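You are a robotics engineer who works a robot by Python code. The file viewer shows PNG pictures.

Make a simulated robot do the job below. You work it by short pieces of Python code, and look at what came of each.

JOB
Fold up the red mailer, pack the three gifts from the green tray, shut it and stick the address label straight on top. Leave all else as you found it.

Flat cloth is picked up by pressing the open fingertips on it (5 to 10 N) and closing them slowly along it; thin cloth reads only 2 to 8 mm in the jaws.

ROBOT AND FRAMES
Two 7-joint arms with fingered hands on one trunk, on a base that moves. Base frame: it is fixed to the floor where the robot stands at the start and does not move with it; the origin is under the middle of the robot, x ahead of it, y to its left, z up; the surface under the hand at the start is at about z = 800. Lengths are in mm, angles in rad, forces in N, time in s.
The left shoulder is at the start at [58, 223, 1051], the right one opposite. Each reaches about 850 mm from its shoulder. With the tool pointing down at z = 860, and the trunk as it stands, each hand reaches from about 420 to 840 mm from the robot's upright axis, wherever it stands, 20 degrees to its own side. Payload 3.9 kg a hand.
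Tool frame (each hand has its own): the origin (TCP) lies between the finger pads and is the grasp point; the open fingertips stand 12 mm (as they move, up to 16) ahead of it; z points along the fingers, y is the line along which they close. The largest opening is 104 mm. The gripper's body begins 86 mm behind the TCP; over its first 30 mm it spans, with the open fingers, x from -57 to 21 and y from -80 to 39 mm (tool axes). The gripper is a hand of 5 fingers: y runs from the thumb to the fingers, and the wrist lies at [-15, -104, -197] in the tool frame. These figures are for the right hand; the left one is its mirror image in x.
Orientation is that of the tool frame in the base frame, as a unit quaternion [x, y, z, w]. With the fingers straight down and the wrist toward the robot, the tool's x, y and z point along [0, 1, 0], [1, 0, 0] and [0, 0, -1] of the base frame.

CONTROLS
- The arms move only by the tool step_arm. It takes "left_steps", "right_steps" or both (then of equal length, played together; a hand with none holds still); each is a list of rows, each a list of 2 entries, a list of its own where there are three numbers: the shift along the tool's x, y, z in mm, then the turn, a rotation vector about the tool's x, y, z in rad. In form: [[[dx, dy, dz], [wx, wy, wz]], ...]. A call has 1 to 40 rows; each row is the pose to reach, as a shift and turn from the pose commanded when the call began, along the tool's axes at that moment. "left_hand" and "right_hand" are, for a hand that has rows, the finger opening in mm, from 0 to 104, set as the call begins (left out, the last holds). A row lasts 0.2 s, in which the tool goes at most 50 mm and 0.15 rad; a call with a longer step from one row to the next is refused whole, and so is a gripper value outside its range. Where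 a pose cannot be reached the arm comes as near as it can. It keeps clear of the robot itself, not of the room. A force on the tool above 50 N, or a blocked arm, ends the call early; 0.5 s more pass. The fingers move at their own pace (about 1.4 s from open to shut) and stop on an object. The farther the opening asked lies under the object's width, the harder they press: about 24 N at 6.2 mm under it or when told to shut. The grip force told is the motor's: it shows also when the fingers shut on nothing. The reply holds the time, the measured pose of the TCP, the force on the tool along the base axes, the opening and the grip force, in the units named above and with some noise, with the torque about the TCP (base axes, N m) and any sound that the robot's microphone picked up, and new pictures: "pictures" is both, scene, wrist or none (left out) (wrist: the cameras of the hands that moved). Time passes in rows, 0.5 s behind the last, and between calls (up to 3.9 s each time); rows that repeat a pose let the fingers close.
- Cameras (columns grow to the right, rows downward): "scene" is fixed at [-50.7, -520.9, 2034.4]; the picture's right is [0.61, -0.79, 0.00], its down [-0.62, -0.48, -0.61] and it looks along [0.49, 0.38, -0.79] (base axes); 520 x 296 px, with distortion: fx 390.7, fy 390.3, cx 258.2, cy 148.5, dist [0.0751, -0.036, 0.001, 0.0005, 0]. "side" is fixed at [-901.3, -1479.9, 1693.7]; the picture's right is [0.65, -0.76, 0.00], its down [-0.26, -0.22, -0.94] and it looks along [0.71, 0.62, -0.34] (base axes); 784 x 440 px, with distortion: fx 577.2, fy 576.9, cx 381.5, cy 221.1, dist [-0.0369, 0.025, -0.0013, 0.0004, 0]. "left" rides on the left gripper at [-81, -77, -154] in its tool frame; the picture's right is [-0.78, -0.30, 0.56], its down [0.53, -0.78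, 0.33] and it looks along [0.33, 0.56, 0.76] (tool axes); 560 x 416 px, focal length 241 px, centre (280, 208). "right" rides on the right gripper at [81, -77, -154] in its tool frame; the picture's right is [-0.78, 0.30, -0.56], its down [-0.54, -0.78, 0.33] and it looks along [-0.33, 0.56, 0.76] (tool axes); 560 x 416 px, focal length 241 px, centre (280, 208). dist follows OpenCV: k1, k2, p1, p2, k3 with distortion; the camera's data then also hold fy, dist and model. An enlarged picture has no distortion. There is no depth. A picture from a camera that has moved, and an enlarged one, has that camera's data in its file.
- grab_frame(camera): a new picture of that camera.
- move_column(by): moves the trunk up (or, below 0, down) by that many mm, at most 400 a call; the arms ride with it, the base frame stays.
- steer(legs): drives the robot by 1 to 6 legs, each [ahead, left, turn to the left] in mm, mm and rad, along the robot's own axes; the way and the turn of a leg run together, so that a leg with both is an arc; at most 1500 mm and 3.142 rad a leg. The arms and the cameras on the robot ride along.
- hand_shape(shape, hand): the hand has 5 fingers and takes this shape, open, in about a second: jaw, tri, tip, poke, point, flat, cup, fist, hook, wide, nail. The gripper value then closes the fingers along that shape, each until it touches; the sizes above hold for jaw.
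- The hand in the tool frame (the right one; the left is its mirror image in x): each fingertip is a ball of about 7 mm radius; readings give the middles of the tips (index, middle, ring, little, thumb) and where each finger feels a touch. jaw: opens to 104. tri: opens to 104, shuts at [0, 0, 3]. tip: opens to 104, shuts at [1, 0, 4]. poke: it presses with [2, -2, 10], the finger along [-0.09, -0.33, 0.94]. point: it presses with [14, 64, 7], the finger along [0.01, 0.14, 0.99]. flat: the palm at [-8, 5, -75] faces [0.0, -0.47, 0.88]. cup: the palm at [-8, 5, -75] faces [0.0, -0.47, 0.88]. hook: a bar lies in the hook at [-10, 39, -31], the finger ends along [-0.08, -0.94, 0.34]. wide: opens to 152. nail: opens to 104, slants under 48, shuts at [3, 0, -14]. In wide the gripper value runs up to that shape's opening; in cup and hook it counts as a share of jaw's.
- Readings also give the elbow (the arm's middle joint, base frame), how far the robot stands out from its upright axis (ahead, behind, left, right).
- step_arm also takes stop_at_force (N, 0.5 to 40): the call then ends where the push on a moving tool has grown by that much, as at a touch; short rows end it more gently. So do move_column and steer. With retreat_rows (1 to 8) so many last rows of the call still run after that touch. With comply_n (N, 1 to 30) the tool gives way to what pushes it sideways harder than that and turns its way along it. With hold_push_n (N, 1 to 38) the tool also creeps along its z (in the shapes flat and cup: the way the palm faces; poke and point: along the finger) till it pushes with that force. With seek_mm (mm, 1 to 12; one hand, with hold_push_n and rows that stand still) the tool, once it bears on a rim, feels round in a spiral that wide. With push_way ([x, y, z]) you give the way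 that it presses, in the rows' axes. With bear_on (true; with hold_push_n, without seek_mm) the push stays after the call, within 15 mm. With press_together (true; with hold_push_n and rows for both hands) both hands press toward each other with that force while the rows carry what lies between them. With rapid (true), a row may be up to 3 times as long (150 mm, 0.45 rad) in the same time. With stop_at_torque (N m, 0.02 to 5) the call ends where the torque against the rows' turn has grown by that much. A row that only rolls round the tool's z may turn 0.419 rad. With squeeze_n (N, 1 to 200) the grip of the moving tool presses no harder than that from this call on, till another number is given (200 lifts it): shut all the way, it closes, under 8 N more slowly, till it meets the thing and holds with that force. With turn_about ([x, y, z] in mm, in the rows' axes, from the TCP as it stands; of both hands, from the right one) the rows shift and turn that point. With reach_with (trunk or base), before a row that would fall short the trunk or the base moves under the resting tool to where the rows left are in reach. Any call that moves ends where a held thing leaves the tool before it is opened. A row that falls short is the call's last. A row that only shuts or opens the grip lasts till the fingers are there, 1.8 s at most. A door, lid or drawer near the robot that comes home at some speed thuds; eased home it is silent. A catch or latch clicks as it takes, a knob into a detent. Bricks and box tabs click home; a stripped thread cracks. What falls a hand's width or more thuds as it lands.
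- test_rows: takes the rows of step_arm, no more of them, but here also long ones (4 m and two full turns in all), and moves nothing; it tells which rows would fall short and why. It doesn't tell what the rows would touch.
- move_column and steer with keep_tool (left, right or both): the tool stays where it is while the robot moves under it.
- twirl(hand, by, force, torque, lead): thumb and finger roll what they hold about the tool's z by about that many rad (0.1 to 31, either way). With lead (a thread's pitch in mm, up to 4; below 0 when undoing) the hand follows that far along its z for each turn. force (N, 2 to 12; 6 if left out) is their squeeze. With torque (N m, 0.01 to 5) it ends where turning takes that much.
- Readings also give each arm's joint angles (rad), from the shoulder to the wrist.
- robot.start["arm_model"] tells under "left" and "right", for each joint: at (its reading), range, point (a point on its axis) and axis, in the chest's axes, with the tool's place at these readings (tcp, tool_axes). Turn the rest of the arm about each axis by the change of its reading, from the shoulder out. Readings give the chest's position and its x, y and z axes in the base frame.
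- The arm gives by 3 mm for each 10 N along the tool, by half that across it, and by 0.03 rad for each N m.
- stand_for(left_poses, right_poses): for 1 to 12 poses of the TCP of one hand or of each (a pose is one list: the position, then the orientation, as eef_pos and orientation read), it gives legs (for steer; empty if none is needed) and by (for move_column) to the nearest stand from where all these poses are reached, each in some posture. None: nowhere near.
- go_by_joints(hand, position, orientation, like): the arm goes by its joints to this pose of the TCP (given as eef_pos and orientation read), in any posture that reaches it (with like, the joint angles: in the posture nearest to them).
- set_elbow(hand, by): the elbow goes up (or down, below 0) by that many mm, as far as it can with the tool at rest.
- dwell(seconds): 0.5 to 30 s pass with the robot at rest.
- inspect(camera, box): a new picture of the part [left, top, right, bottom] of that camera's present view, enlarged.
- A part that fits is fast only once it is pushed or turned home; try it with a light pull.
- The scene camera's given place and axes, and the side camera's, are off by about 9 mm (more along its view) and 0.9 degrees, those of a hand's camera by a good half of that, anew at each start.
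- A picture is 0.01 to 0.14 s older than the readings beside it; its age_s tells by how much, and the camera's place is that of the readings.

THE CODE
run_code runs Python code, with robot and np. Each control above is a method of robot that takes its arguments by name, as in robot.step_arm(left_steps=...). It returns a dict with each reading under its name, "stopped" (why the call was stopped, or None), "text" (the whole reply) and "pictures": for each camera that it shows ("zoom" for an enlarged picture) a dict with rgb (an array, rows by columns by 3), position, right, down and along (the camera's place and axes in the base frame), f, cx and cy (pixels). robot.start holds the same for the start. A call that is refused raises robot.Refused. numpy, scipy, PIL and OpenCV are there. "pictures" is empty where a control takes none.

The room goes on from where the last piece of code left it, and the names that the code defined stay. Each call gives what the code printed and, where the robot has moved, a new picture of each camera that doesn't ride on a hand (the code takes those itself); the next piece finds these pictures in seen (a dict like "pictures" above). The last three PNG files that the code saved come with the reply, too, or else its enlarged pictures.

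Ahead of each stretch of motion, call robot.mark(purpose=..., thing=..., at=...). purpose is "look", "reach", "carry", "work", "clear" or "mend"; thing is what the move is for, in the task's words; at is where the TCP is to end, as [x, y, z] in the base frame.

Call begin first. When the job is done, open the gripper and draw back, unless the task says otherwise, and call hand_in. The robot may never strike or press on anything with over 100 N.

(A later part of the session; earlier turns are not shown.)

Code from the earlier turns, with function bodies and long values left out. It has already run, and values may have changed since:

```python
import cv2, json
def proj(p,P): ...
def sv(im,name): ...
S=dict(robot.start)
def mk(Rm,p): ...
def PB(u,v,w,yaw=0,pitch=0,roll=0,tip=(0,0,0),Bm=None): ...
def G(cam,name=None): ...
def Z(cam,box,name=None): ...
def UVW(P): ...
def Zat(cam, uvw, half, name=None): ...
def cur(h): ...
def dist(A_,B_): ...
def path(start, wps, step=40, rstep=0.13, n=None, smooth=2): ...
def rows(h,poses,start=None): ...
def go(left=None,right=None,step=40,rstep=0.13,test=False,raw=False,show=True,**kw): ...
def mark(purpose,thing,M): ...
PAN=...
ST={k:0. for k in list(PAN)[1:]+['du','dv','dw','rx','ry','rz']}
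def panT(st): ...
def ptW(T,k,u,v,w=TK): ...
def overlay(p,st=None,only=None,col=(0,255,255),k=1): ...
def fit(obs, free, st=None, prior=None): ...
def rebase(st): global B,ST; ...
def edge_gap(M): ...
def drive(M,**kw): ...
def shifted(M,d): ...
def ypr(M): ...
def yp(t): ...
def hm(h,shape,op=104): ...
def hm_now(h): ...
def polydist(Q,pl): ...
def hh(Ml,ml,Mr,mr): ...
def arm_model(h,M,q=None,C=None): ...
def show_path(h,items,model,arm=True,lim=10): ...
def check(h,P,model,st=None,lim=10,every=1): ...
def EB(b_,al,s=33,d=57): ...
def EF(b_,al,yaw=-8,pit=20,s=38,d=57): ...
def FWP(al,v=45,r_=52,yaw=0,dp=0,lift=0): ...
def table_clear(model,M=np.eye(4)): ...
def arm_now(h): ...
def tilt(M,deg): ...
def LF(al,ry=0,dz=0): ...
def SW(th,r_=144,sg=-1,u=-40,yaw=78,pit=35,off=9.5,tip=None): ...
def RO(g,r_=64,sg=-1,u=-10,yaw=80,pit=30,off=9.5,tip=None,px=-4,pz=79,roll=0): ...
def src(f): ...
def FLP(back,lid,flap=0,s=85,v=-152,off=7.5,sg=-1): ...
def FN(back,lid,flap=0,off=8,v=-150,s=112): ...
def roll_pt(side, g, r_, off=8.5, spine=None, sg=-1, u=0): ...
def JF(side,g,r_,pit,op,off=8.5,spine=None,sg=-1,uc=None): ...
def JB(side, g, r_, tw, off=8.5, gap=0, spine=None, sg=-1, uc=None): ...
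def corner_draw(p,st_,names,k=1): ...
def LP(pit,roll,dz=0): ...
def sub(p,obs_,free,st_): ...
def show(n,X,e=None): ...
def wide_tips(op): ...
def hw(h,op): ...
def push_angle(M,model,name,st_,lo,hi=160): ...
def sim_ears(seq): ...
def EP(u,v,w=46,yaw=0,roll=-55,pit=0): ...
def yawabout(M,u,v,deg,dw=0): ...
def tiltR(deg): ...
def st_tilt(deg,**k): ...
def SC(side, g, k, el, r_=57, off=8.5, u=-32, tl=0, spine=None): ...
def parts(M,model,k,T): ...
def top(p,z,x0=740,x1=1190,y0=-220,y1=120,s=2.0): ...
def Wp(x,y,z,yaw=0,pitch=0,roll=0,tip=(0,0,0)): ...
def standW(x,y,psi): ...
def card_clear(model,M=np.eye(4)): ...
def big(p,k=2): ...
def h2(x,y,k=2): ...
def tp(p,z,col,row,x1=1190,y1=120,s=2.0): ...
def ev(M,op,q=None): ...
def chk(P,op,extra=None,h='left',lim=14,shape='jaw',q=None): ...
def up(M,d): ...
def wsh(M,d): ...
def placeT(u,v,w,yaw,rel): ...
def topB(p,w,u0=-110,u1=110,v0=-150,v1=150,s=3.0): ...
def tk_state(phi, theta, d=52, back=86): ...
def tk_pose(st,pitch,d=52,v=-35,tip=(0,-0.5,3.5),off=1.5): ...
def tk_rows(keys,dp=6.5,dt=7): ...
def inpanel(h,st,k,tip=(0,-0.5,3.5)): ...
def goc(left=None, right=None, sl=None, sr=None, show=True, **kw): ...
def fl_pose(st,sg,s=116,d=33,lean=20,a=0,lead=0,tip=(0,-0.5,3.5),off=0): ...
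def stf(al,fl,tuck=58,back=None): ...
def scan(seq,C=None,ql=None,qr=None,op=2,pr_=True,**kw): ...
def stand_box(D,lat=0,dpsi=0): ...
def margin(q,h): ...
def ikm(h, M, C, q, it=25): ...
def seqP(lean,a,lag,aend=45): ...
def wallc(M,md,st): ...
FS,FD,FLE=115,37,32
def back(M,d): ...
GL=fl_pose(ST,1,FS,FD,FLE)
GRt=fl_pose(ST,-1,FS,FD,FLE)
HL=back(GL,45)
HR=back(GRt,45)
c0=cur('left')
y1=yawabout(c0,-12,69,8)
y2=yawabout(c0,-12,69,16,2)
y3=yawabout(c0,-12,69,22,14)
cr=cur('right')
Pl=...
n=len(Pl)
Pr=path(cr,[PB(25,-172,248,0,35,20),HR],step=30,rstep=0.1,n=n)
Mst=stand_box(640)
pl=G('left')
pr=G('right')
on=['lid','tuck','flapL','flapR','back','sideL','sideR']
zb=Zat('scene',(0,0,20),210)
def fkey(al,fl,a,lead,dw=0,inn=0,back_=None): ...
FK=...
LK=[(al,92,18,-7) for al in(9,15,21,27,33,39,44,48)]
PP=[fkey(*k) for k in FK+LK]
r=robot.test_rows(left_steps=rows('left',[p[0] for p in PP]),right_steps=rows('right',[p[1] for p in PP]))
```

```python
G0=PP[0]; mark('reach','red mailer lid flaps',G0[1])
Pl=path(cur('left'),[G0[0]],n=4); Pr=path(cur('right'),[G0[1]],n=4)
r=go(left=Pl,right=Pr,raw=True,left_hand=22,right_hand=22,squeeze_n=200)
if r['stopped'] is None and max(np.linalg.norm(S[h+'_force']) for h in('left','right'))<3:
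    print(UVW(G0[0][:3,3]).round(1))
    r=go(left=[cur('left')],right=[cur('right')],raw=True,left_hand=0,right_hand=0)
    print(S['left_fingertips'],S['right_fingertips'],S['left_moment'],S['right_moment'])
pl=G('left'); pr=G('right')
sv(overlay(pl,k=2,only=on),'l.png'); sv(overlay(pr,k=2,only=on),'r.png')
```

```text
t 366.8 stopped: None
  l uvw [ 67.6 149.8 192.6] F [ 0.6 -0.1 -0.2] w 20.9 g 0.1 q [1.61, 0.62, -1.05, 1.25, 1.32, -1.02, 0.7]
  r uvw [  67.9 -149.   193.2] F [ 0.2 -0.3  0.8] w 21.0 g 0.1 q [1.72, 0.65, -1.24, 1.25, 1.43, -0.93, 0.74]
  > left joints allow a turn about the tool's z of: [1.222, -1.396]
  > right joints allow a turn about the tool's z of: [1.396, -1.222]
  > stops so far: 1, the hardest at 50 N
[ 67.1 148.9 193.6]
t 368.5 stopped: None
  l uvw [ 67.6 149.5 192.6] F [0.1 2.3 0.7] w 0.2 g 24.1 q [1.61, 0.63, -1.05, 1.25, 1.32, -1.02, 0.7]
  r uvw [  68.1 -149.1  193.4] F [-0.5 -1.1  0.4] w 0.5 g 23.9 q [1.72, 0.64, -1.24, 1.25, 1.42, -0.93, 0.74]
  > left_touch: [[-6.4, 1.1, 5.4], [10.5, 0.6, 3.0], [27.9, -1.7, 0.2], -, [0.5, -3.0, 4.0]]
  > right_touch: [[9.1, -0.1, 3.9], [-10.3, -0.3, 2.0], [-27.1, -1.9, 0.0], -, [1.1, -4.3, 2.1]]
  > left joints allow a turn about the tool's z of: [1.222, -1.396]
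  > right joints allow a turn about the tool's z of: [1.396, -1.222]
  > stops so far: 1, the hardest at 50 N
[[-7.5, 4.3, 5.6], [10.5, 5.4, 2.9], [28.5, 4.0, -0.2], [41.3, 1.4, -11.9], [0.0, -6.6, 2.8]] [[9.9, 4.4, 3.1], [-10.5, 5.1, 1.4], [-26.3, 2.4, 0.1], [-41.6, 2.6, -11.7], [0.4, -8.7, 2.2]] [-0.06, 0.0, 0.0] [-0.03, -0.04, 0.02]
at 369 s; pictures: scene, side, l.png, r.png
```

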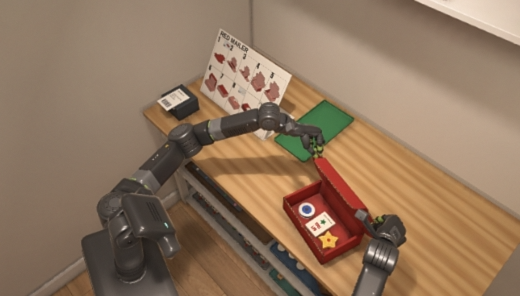

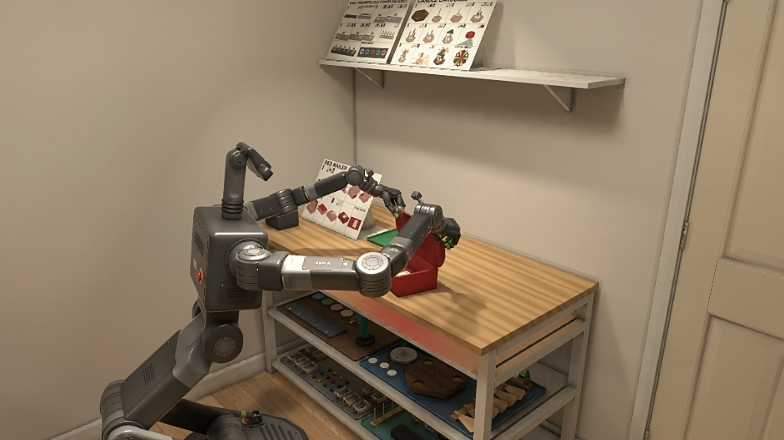

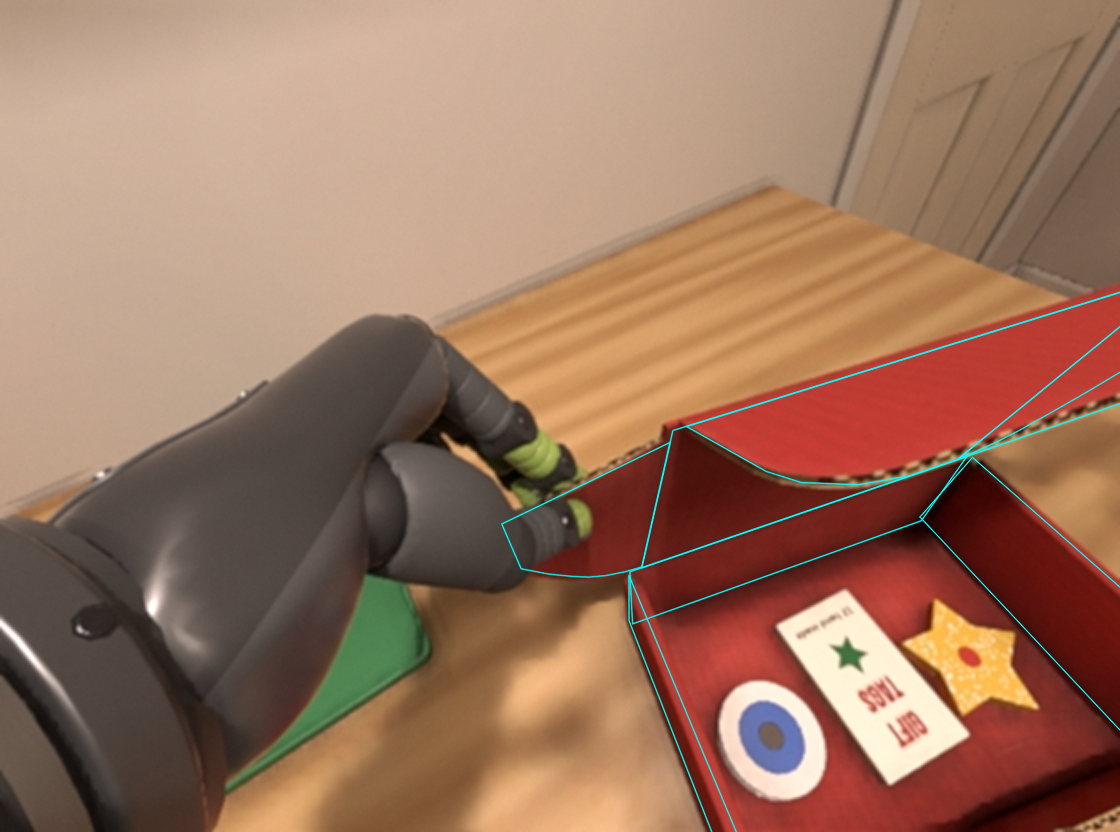

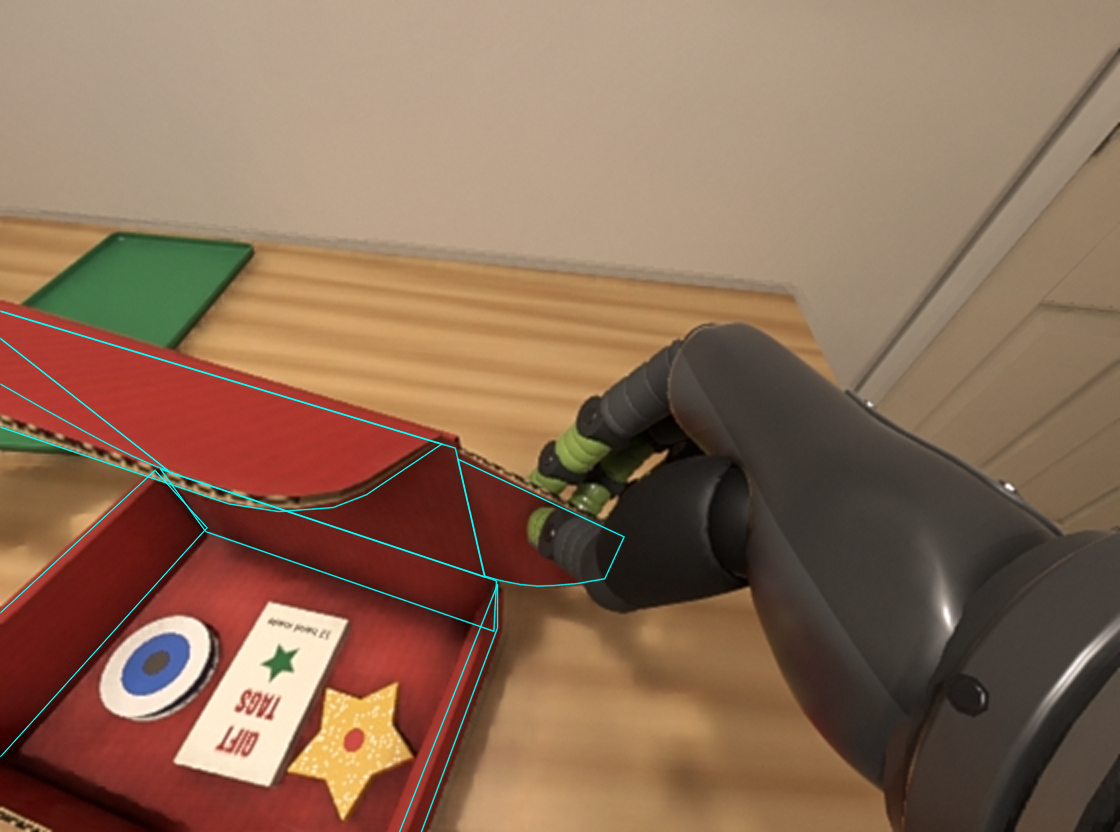

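```python
PP=[fkey(*k,dw=-1.0,inn=min(1.5,k[1]*0.08)) for k in FK]
mark('work','red mailer lid flaps',PP[-1][1])
seg=PP[1:9]
r=goc(left=[p[0] for p in seg],right=[p[1] for p in seg],sl=G0[0],sr=G0[1]); Cm=seg[-1]
print([UVW(M[:3,3]).round(1) for M in Cm],S['left_moment'],S['right_moment'])
st=stf(4,56,50)
pl=G('left'); pr=G('right'); on=['lid','tuck','flapL','flapR','back','sideL','sideR']
sv(overlay(pl,st,k=2,only=on),'l.png'); sv(overlay(pr,st,k=2,only=on),'r.png')
zb=Zat('side',(20,0,130),220); sv(overlay(zb,st,k=1,only=on),'a.png')
```

```text
t 370.7 stopped: None
  l uvw [ 42.3 134.2 191.4] F [-0.8  2.8  3. ] w 0.2 g 24.1 q [1.68, 0.51, -1.16, 1.52, 0.77, -1.57, 1.98]
  r uvw [  41.4 -132.6  192.6] F [-0.4 -3.6  0.2] w 0.6 g 24.1 q [1.8, 0.52, -1.35, 1.51, 0.88, -1.49, 2.07]
  > left_touch: [[-6.8, -0.3, 5.0], [12.4, 0.2, 4.1], [27.3, -0.3, 0.7], -, [0.2, -2.9, 2.7]]
  > right_touch: [[7.4, 0.3, 4.7], [-9.6, -0.2, 3.0], [-27.3, -0.9, 0.9], -, [0.4, -3.8, 1.2]]
  > left joints allow a turn about the tool's z of: [1.396, -1.571]
  > right joints allow a turn about the tool's z of: [1.571, -1.396]
  > stops so far: 1, the hardest at 50 N
[array([ 41.8, 131. , 190.9]), array([  41.8, -131. ,  190.9])] [0.05, -0.08, 0.0] [-0.07, -0.02, -0.01]
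at 371 s; pictures: scene, side, l.png, r.png, a.png
```

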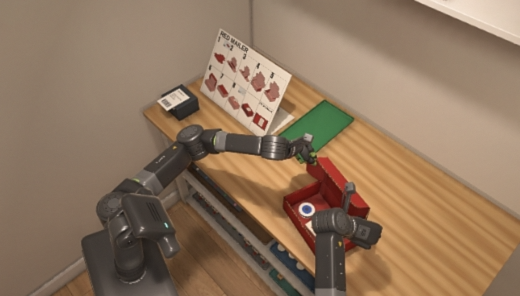

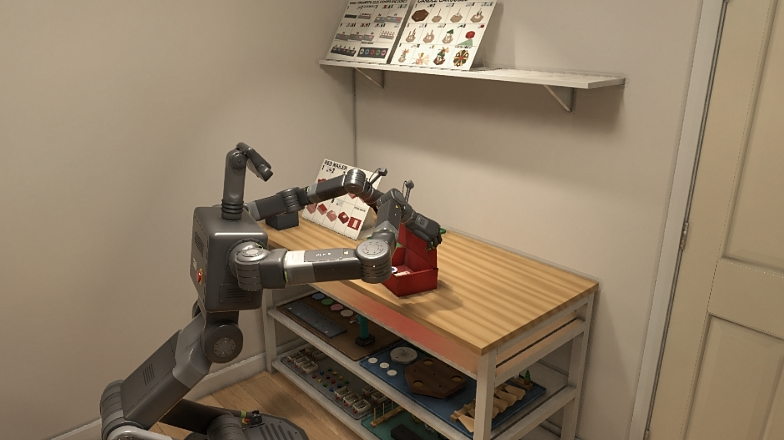

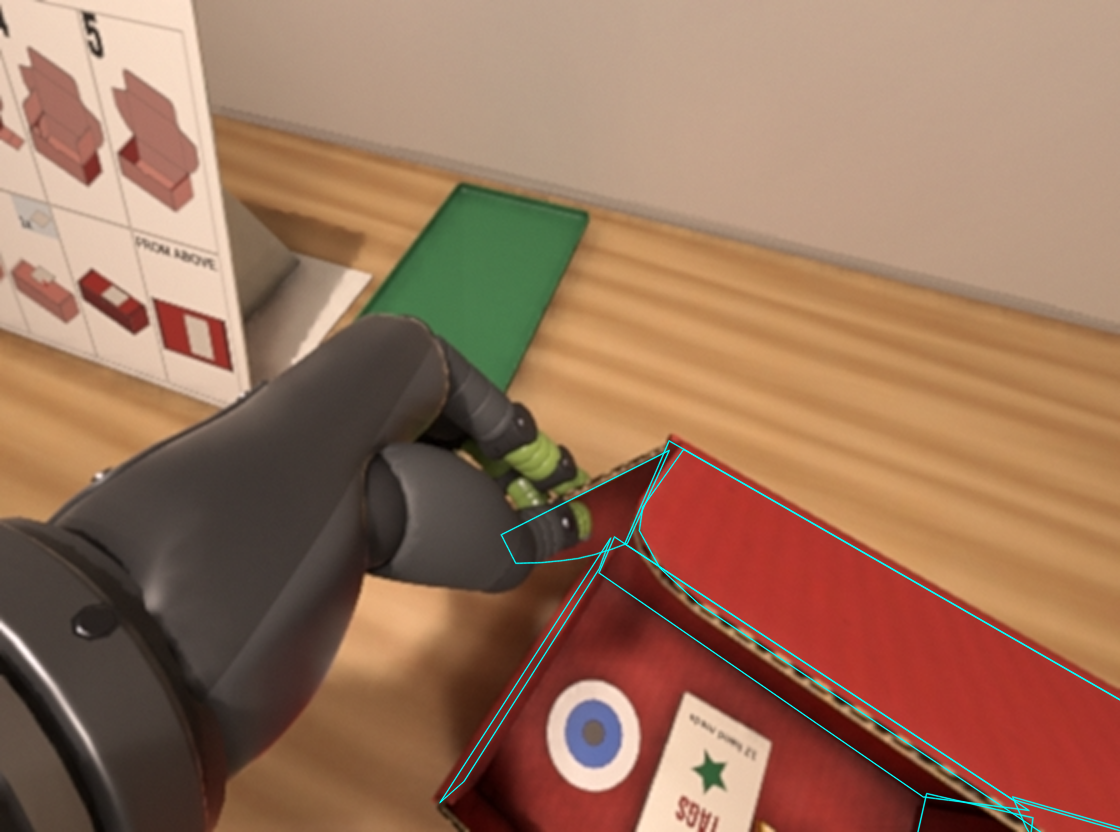

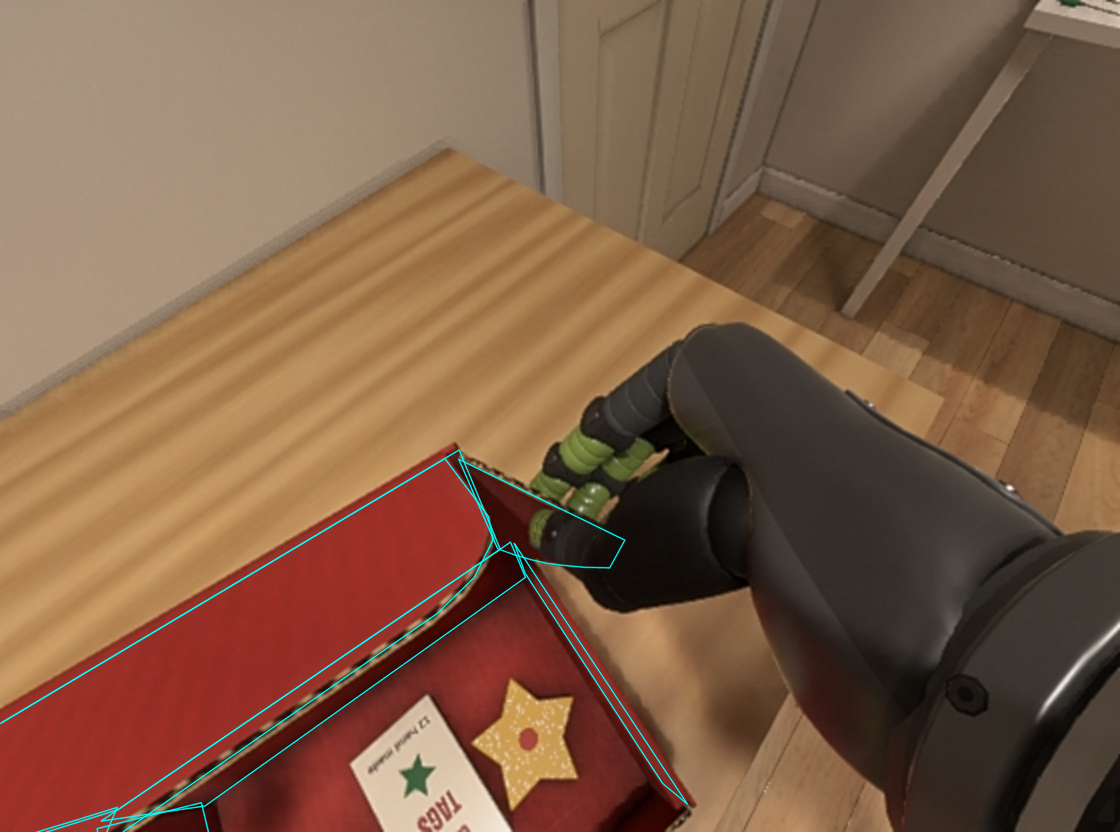

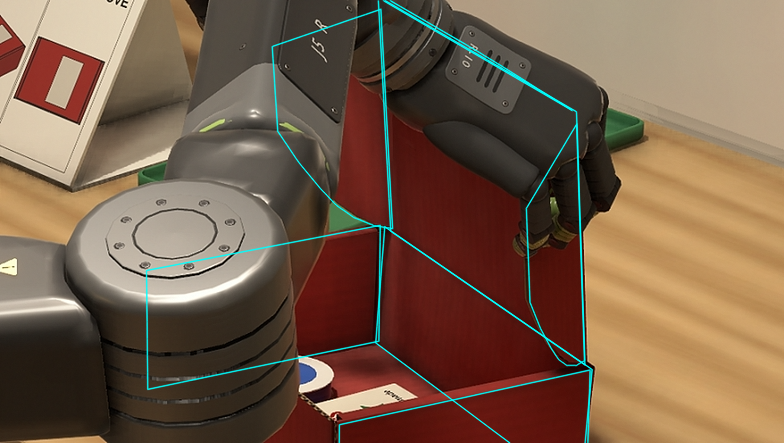

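```python
seg=[fkey(*k,dw=-1.0,inn=i_) for k,i_ in zip(FK[9:],(2,2.4,2.8,3,3))]
r=goc(left=[p[0] for p in seg],right=[p[1] for p in seg],sl=Cm[0],sr=Cm[1]); Cm=seg[-1]
print([UVW(M[:3,3]).round(1) for M in Cm],S['left_moment'],S['right_moment'])
st=stf(4,92,50)
pl=G('left'); pr=G('right')
zL=Z('left',[200,170,400,319]); zR=Z('right',[170,170,370,319])
sv(np.hstack([overlay(zL,st,k=1,only=on),overlay(zR,st,k=1,only=on)]),'l.png'); sv(np.hstack([zL['rgb'],zR['rgb']]),'r.png')
zb=Zat('side',(20,0,130),220); sv(overlay(zb,st,k=1,only=on),'a.png')
for h,k in(('left','flapL'),('right','flapR')):
    M=cur(h); print(h,[UVW(M[:3,:3]@np.array(t)+M[:3,3]).round(1).tolist() for t in S[h+'_touch'] if t is not None])
```

```text
t 372.2 stopped: None
  l uvw [ 34.6 111.8 191.9] F [-0.3  6.2  3.5] w 0.2 g 24.1 q [1.68, 0.35, -1.13, 1.42, 0.71, -1.83, 2.39]
  r uvw [  34.3 -111.1  192. ] F [-0.6 -7.4  0.3] w 0.6 g 24.3 q [1.81, 0.36, -1.33, 1.4, 0.87, -1.74, 2.49]
  > left_touch: [[-7.0, 0.6, 6.2], [10.6, 0.1, 5.1], [27.3, -1.8, 0.9], -, [-1.5, -5.3, -3.2]]
  > right_touch: [[7.2, 1.5, 5.1], [-8.4, 1.1, 7.7], [-26.5, -3.2, 0.8], -, [0.9, -5.0, -2.1]]
  > left joints allow a turn about the tool's z of: [2.094, -1.047]
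  > right joints allow a turn about the tool's z of: [1.047, -6.283]
  > stops so far: 1, the hardest at 50 N
[array([ 34.9, 107.4, 190.2]), array([  34.9, -107.4,  190.2])] [0.2, -0.16, 0.21] [-0.25, 0.03, -0.2]
left [[43.7, 109.7, 191.1], [28.8, 110.9, 181.7], [12.6, 111.8, 175.5], [32.7, 107.8, 196.5]]
right [[43.2, -110.3, 192.0], [31.9, -110.1, 180.8], [12.6, -109.5, 176.5], [32.6, -107.0, 195.3]]
at 372 s; pictures: scene, side, l.png, r.png, a.png
```

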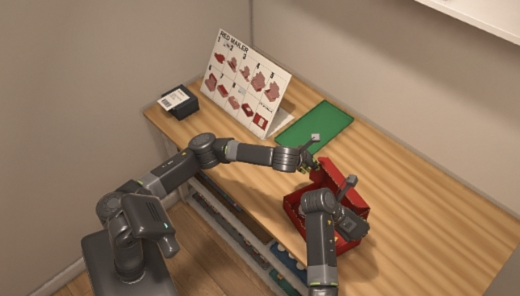

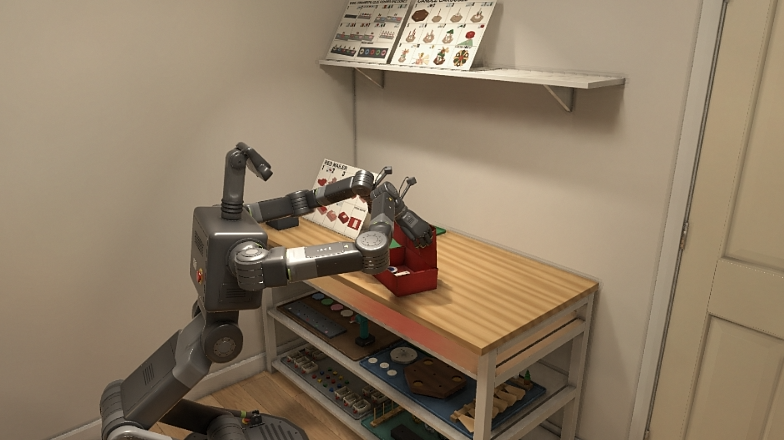

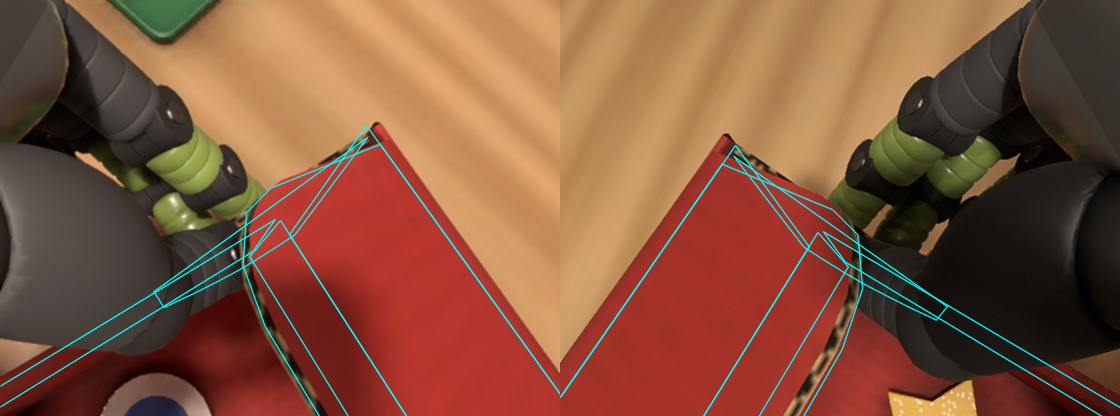

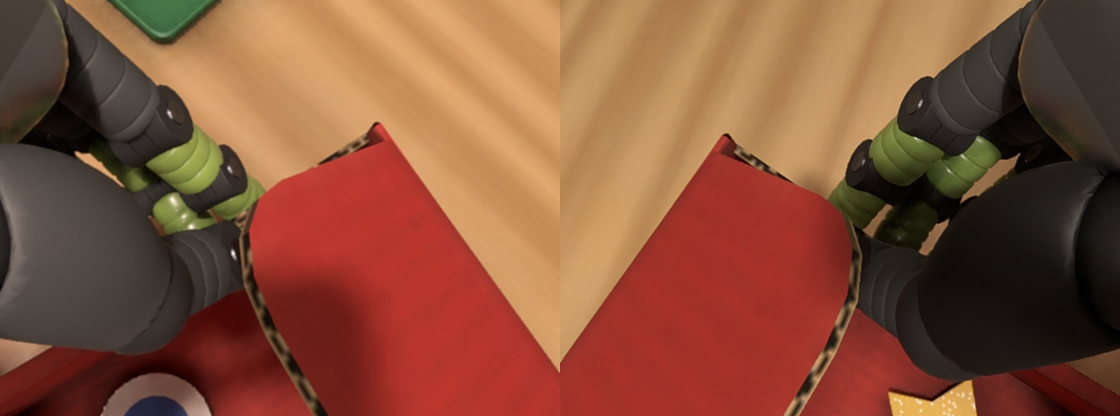

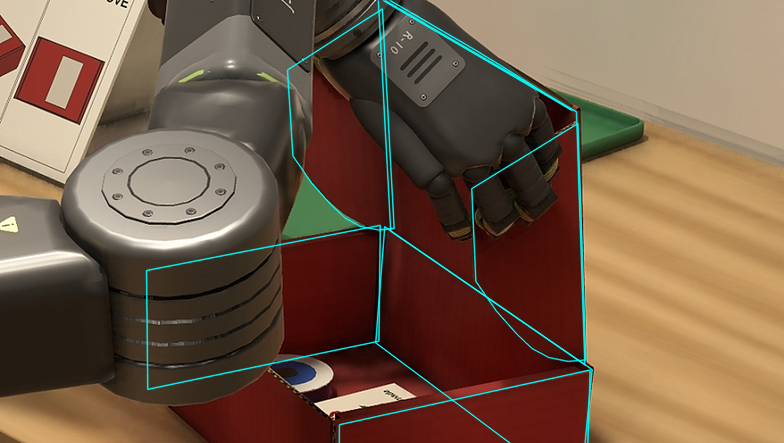

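```python
seg=[fkey(al,92,18,-7,dw=-1.0,inn=4.5,back_=np.interp(al,[8,35],[86,88.5])) for al in(7,12,18,24,30,36,41,45,48)]
mark('work','red mailer lid',seg[-1][1])
r=goc(left=[p[0] for p in seg],right=[p[1] for p in seg],sl=Cm[0],sr=Cm[1],stop_at_force=14); Cm=seg[-1]
print([UVW(M[:3,3]).round(1) for M in Cm],S['left_moment'],S['right_moment'],ypr(cur('right')),ypr(Cm[1]))
st=stf(48,92,50,88.5)
pl=G('left'); pr=G('right')
sv(np.hstack([overlay(pl,st,k=1,only=on),overlay(pr,st,k=1,only=on)]),'l.png')
zb=Zat('side',(0,0,100),200); sv(np.vstack([zb['rgb'],overlay(zb,st,k=1,only=on)]),'a.png')
zb2=Zat('scene',(0,0,100),240); sv(overlay(zb2,st,k=2,only=on),'b.png')
```

```text
t 376.7 stopped: None
  l uvw [-34.9 111.7 125.2] F [-0.1  7.2  1.7] w 0.2 g 24.6 q [1.2, 0.54, -1.32, 2.01, -0.3, -1.71, 2.89]
  r uvw [ -35.4 -110.2  129.4] F [-0.5 -7.5  0.9] w 0.5 g 24.2 q [1.36, 0.54, -1.49, 2.0, -0.2, -1.75, 3.02]
  > left_touch: [[-7.0, 1.5, 5.7], [8.5, 1.3, 6.6], [26.6, -2.0, 0.9], -, [-0.9, -3.1, -2.1]]
  > right_touch: [[7.4, 2.0, 5.3], [-7.2, 2.3, 8.5], [-27.5, -3.0, 1.5], -, [-0.1, -6.0, -3.2]]
  > left joints allow a turn about the tool's z of: [3.84, -1.745]
  > right joints allow a turn about the tool's z of: [1.745, -3.84]
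  > stops so far: 1, the hardest at 50 N
[array([-35. , 105.9, 125.8]), array([ -35. , -105.9,  125.8])] [0.0, -0.02, 0.36] [0.0, 0.03, -0.32] [-67.8   2.1  79.5] [-66.7   2.3  79.2]
at 377 s; pictures: scene, side, l.png, a.png, b.png
```

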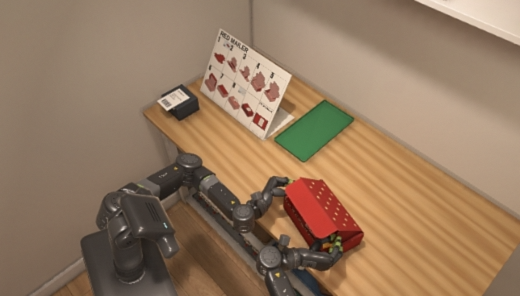

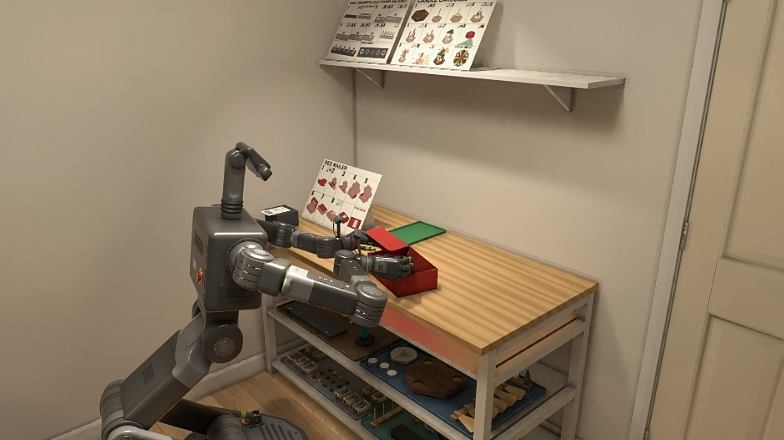

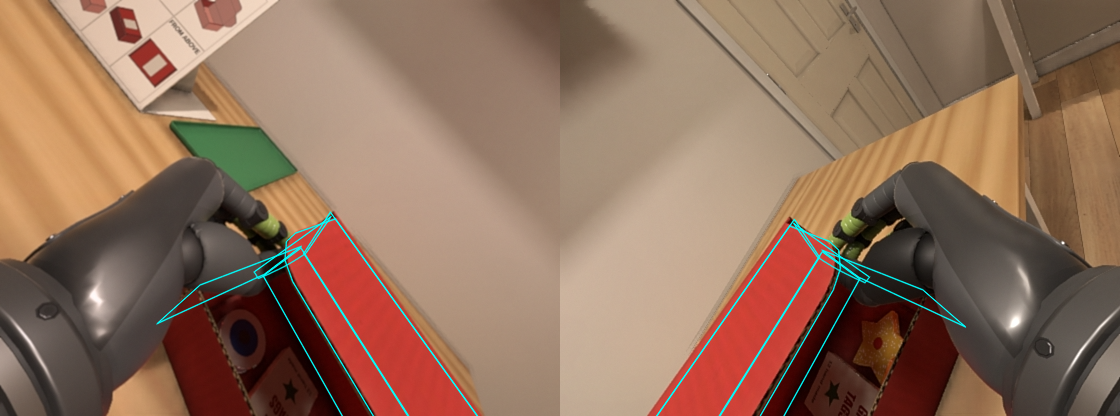

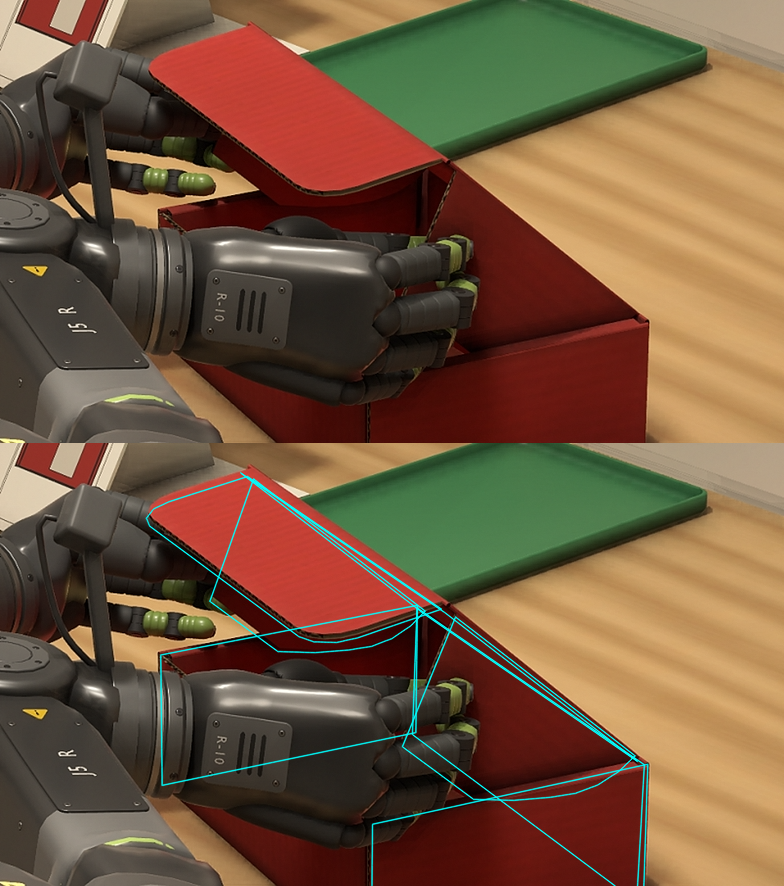

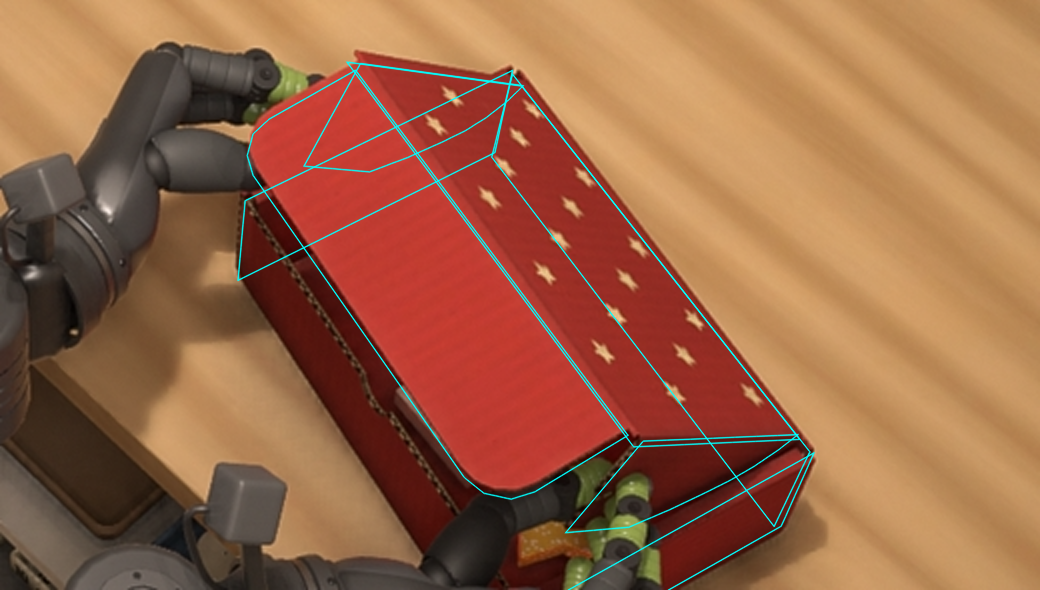

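```python
nl=shifted(Cm[0],(0,5,0)); nr=shifted(Cm[1],(0,-5,-1))
mark('work','red mailer lid',nr)
r=goc(left=[shifted(Cm[0],(0,2.5,0)),nl],right=[shifted(Cm[1],(0,-2.5,-.5)),nr],sl=Cm[0],sr=Cm[1],left_hand=0,right_hand=0,squeeze_n=7); Cm=[nl,nr]
print(S['left_moment'],S['right_moment'],ypr(cur('left')),ypr(cur('right')))
zb=Zat('side',(0,0,100),160); zb2=Zat('scene',(0,0,100),240)
sv(big(zb,2),'a.png'); sv(big(zb2,2),'b.png')
```

```text
t 377.6 stopped: None
  l uvw [-34.5 113.8 126.1] F [-1.3  4.   1. ] w 0.2 g 7.7 q [1.16, 0.54, -1.26, 2.02, -0.32, -1.68, 2.85]
  r uvw [ -35.8 -112.7  125.9] F [ 0.3 -3.2  1.5] w 0.4 g 8.0 q [1.31, 0.55, -1.44, 2.01, -0.24, -1.73, 2.98]
  > left_touch: [[-6.3, 2.3, 6.3], [10.7, -0.2, 6.2], [26.6, -1.7, 1.2], -, [1.5, -4.9, -2.3]]
  > right_touch: [[5.3, 1.1, 5.9], [-10.2, -0.8, 5.2], [-26.1, -3.1, 3.1], -, [-1.3, -6.5, -1.6]]
  > left joints allow a turn about the tool's z of: [3.84, -1.92]
  > right joints allow a turn about the tool's z of: [1.745, -3.84]
  > stops so far: 1, the hardest at 50 N
[-0.03, 0.06, 0.13] [-0.02, -0.04, -0.14] [ 67.    2.6 -79.3] [-67.5   1.9  79.6]
at 378 s; pictures: scene, side, a.png, b.png
```

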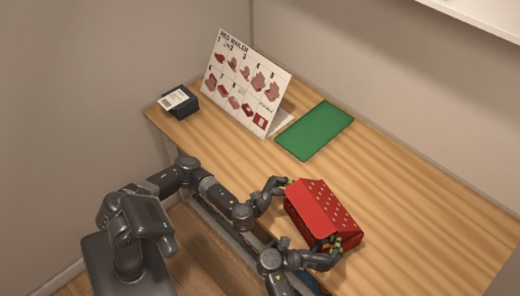

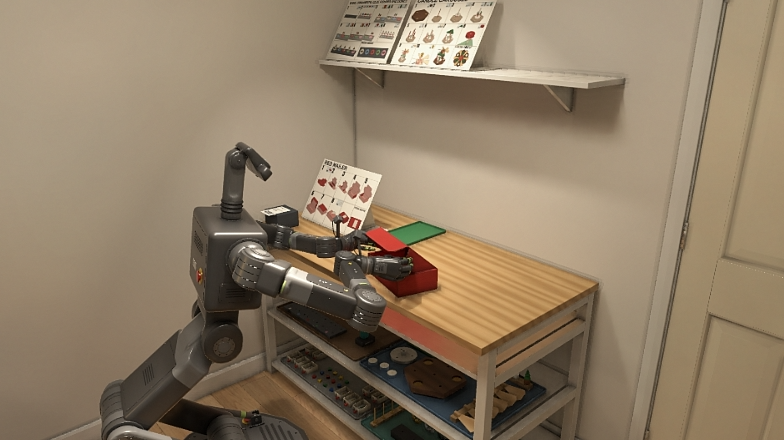

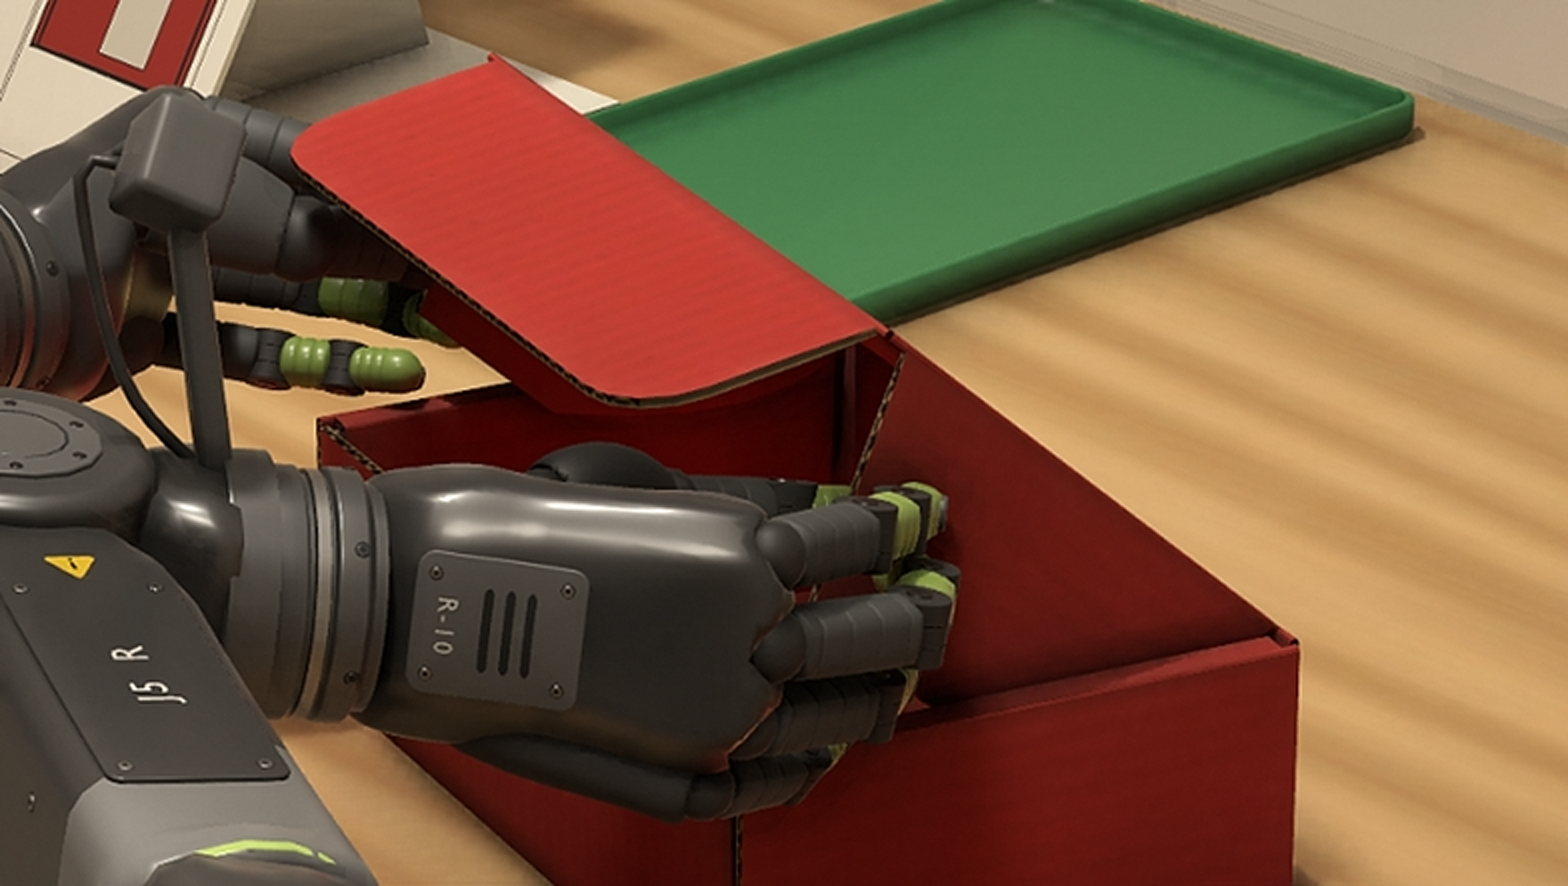

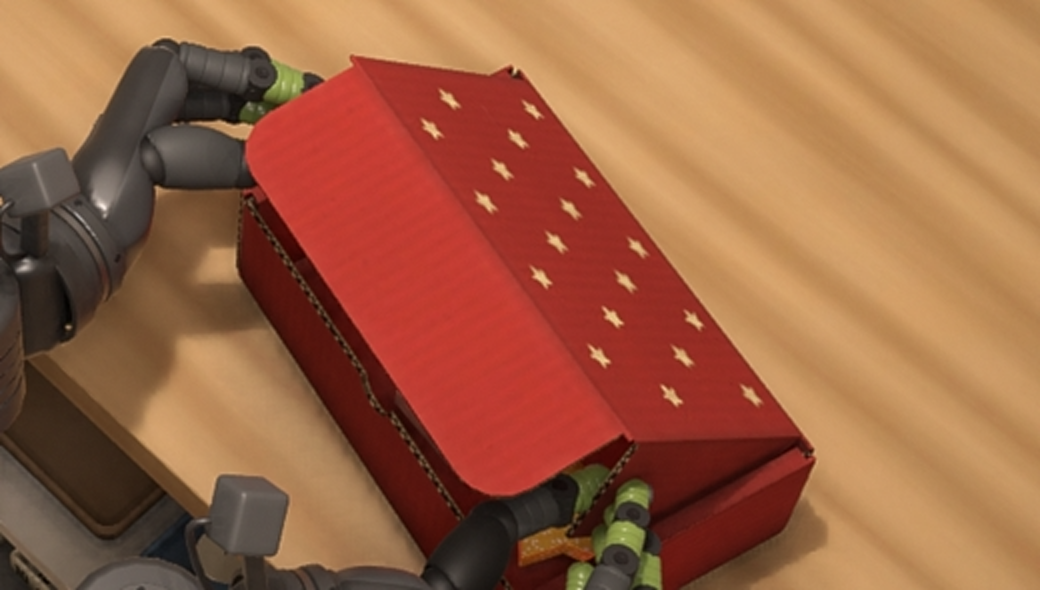

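```python
obs=[(zb,h2(492,56),'lid',(303,111,0)),(zb,h2(1298,647),'sideR',(77.8,-197.5,0)),(zb,h2(318,419),'sideL',(-77.8,197.5,0)),(zb,h2(450,295),'tuck',(369,80,0),(369,-80,0)),(zb,h2(700,197),'lid',(303,80,0),(303,-80,0)),(zb,h2(426,291),'flapL',(271.6,175.5,3)),(zb,h2(552,411),'flapL',(217.4,175.5,3)),
 (zb2,h2(352,56),'lid',(303,111,0)),(zb2,h2(815,457),'sideR',(77.8,-197.5,0)),(zb2,h2(243,194),'sideL',(-77.8,197.5,0)),(zb2,h2(514,67),'sideL',(77.8,197.5,0)),(zb2,h2(350,318),'tuck',(369,80,0),(369,-80,0)),(zb2,h2(660,258),'back',(153,80,0),(153,-80,0))]
st=fit(obs,['lid','tuck','back','du','dv','rz'],stf(48,90,50,88.5),prior={'back':.3})
rebase(st)
def lid_st(al,tuck=None): return dict(ST,lid=al+90-ST['back'],tuck=ST['tuck'] if tuck is None else tuck)
print('alpha',ST['back']+ST['lid']-90)
def touch_pose(h,st,k,a,b,o,op=0,gap=0,md=None):
    # hand in orientation o=(yaw,pitch,roll), its nearest part on the outer face of panel k at (a,b)
    md=md or hm(h,'jaw',op); T=panT(st)[k]; n=-T[:3,2]; M=PB(0,0,0,*o); Pm=md[0]@M[:3,:3].T; tipm=np.array([nm[-1]=='3' for nm in md[2]])
    dd=np.where(tipm,Pm@n-md[1],1e9); i=dd.argmin(); M[:3,3]=ptW(panT(st),k,a,b,0)+n*(md[1][i]+gap)-Pm[i]; return M,md[2][i]
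OL=(-25,0,-12); mL0=hm('left','jaw',0)
for al in(48,57,67,80,92):
    M,nm=touch_pose('left',lid_st(al),'lid',151.5+75,25,OL); am,q,e=arm_model('left',M,np.array([1.6,.6,-1.1,1.4,1.2,-1.1,.6]))
    print(al,nm,UVW(M[:3,3]).round(0),np.round(q,1),{k:v[0] for k,v in parts(M,mL0,'lid',panT(lid_st(al))).items() if v[0]<14},hh(M,mL0,cur('right'),hm_now('right')))
```

```text
{'lid': 48.6, 'tuck': 59.6, 'back': 88.8, 'du': -0.7, 'dv': -1.0, 'rz': -0.7} res [-0.9 -3.6  0.1 -0.   0.3 -1.   0.1 -1.3 -2.1  4.7  0.4  0.1 -0.3 -1.1
  0.9  2.4  0.1 -0.2 -0.6 -0.3 -0.4 -1.3]
B [ 583.5 -286.2  800.6] -23.29
alpha 47.42169585186224
48 thumb3 [ 36.  22. 137.] [ 1.7  0.3 -1.2  1.   1.3 -1.2  0.3] {'thumb3': 0, 'thumb2': 6, 'index3': 9, 'middle3': 11} (123, 'index3', 'thumb3')
57 thumb3 [ 28.  22. 128.] [ 1.7  0.3 -1.2  1.1  1.3 -1.2  0.4] {'thumb3': 0, 'index3': 7, 'middle3': 8, 'thumb2': 8, 'ring3': 13} (118, 'index3', 'thumb3')
67 thumb3 [ 20.  22. 117.] [ 1.6  0.3 -1.2  1.2  1.3 -1.2  0.4] {'thumb3': 0, 'middle3': 5, 'index3': 6, 'ring3': 9, 'thumb2': 11} (115, 'index3', 'thumb3')
80 thumb3 [ 13.  22. 102.] [ 1.6  0.4 -1.2  1.2  1.3 -1.2  0.4] {'thumb3': 0, 'middle3': 1, 'ring3': 3, 'index3': 3, 'middle2': 10, 'ring2': 12, 'little3': 13} (112, 'cam', 'cam')
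92 middle3 [-8. 19. 88.] [ 1.6  0.4 -1.2  1.3  1.2 -1.2  0.5] {'middle3': 0, 'ring3': 0, 'thumb3': 3, 'index3': 4, 'middle2': 6, 'ring2': 6, 'little3': 9, 'index2': 12} (92, 'cam', 'cam')
at 378 s; pictures: none, as the robot has not moved
```

```python
def overlay0(p,st,only,k=1,w=0,col=(0,255,255),im=None):
    T=panT(st)
    if im is None: im=big(p,k).copy()
    for n in only:
        P=np.array([ptW(T,n,u,v,w) for u,v in PAN[n][3]])
        for a_,b_ in zip(P,np.roll(P,-1,0)):
            Q=np.linspace(a_,b_,8); Q=Q[(Q-p['position'])@p['along']>15]
            if len(Q)<2: continue
            uv=(proj(p,Q)+.5)*k-.5
            if np.abs(uv).max()<2e4: cv2.polylines(im,[np.round(uv*8).astype(np.int32)],False,col,1,cv2.LINE_AA,3)
    return im
pl=G('left'); pr=G('right')
def two(p,k): return overlay0(p,dict(ST,tuck=50),['tuck'],k,col=(255,255,0),im=overlay0(p,ST,['tuck','lid','sideL','sideR','front'],k))
sv(two(zb,2)[:700,200:1400],'a.png'); sv(two(zb2,2),'b.png'); sv(np.hstack([two(pl,2)[330:,300:1000],two(pr,2)[330:,100:800]]),'c.png')
```

```text
at 378 s; pictures: a.png, b.png, c.png
```

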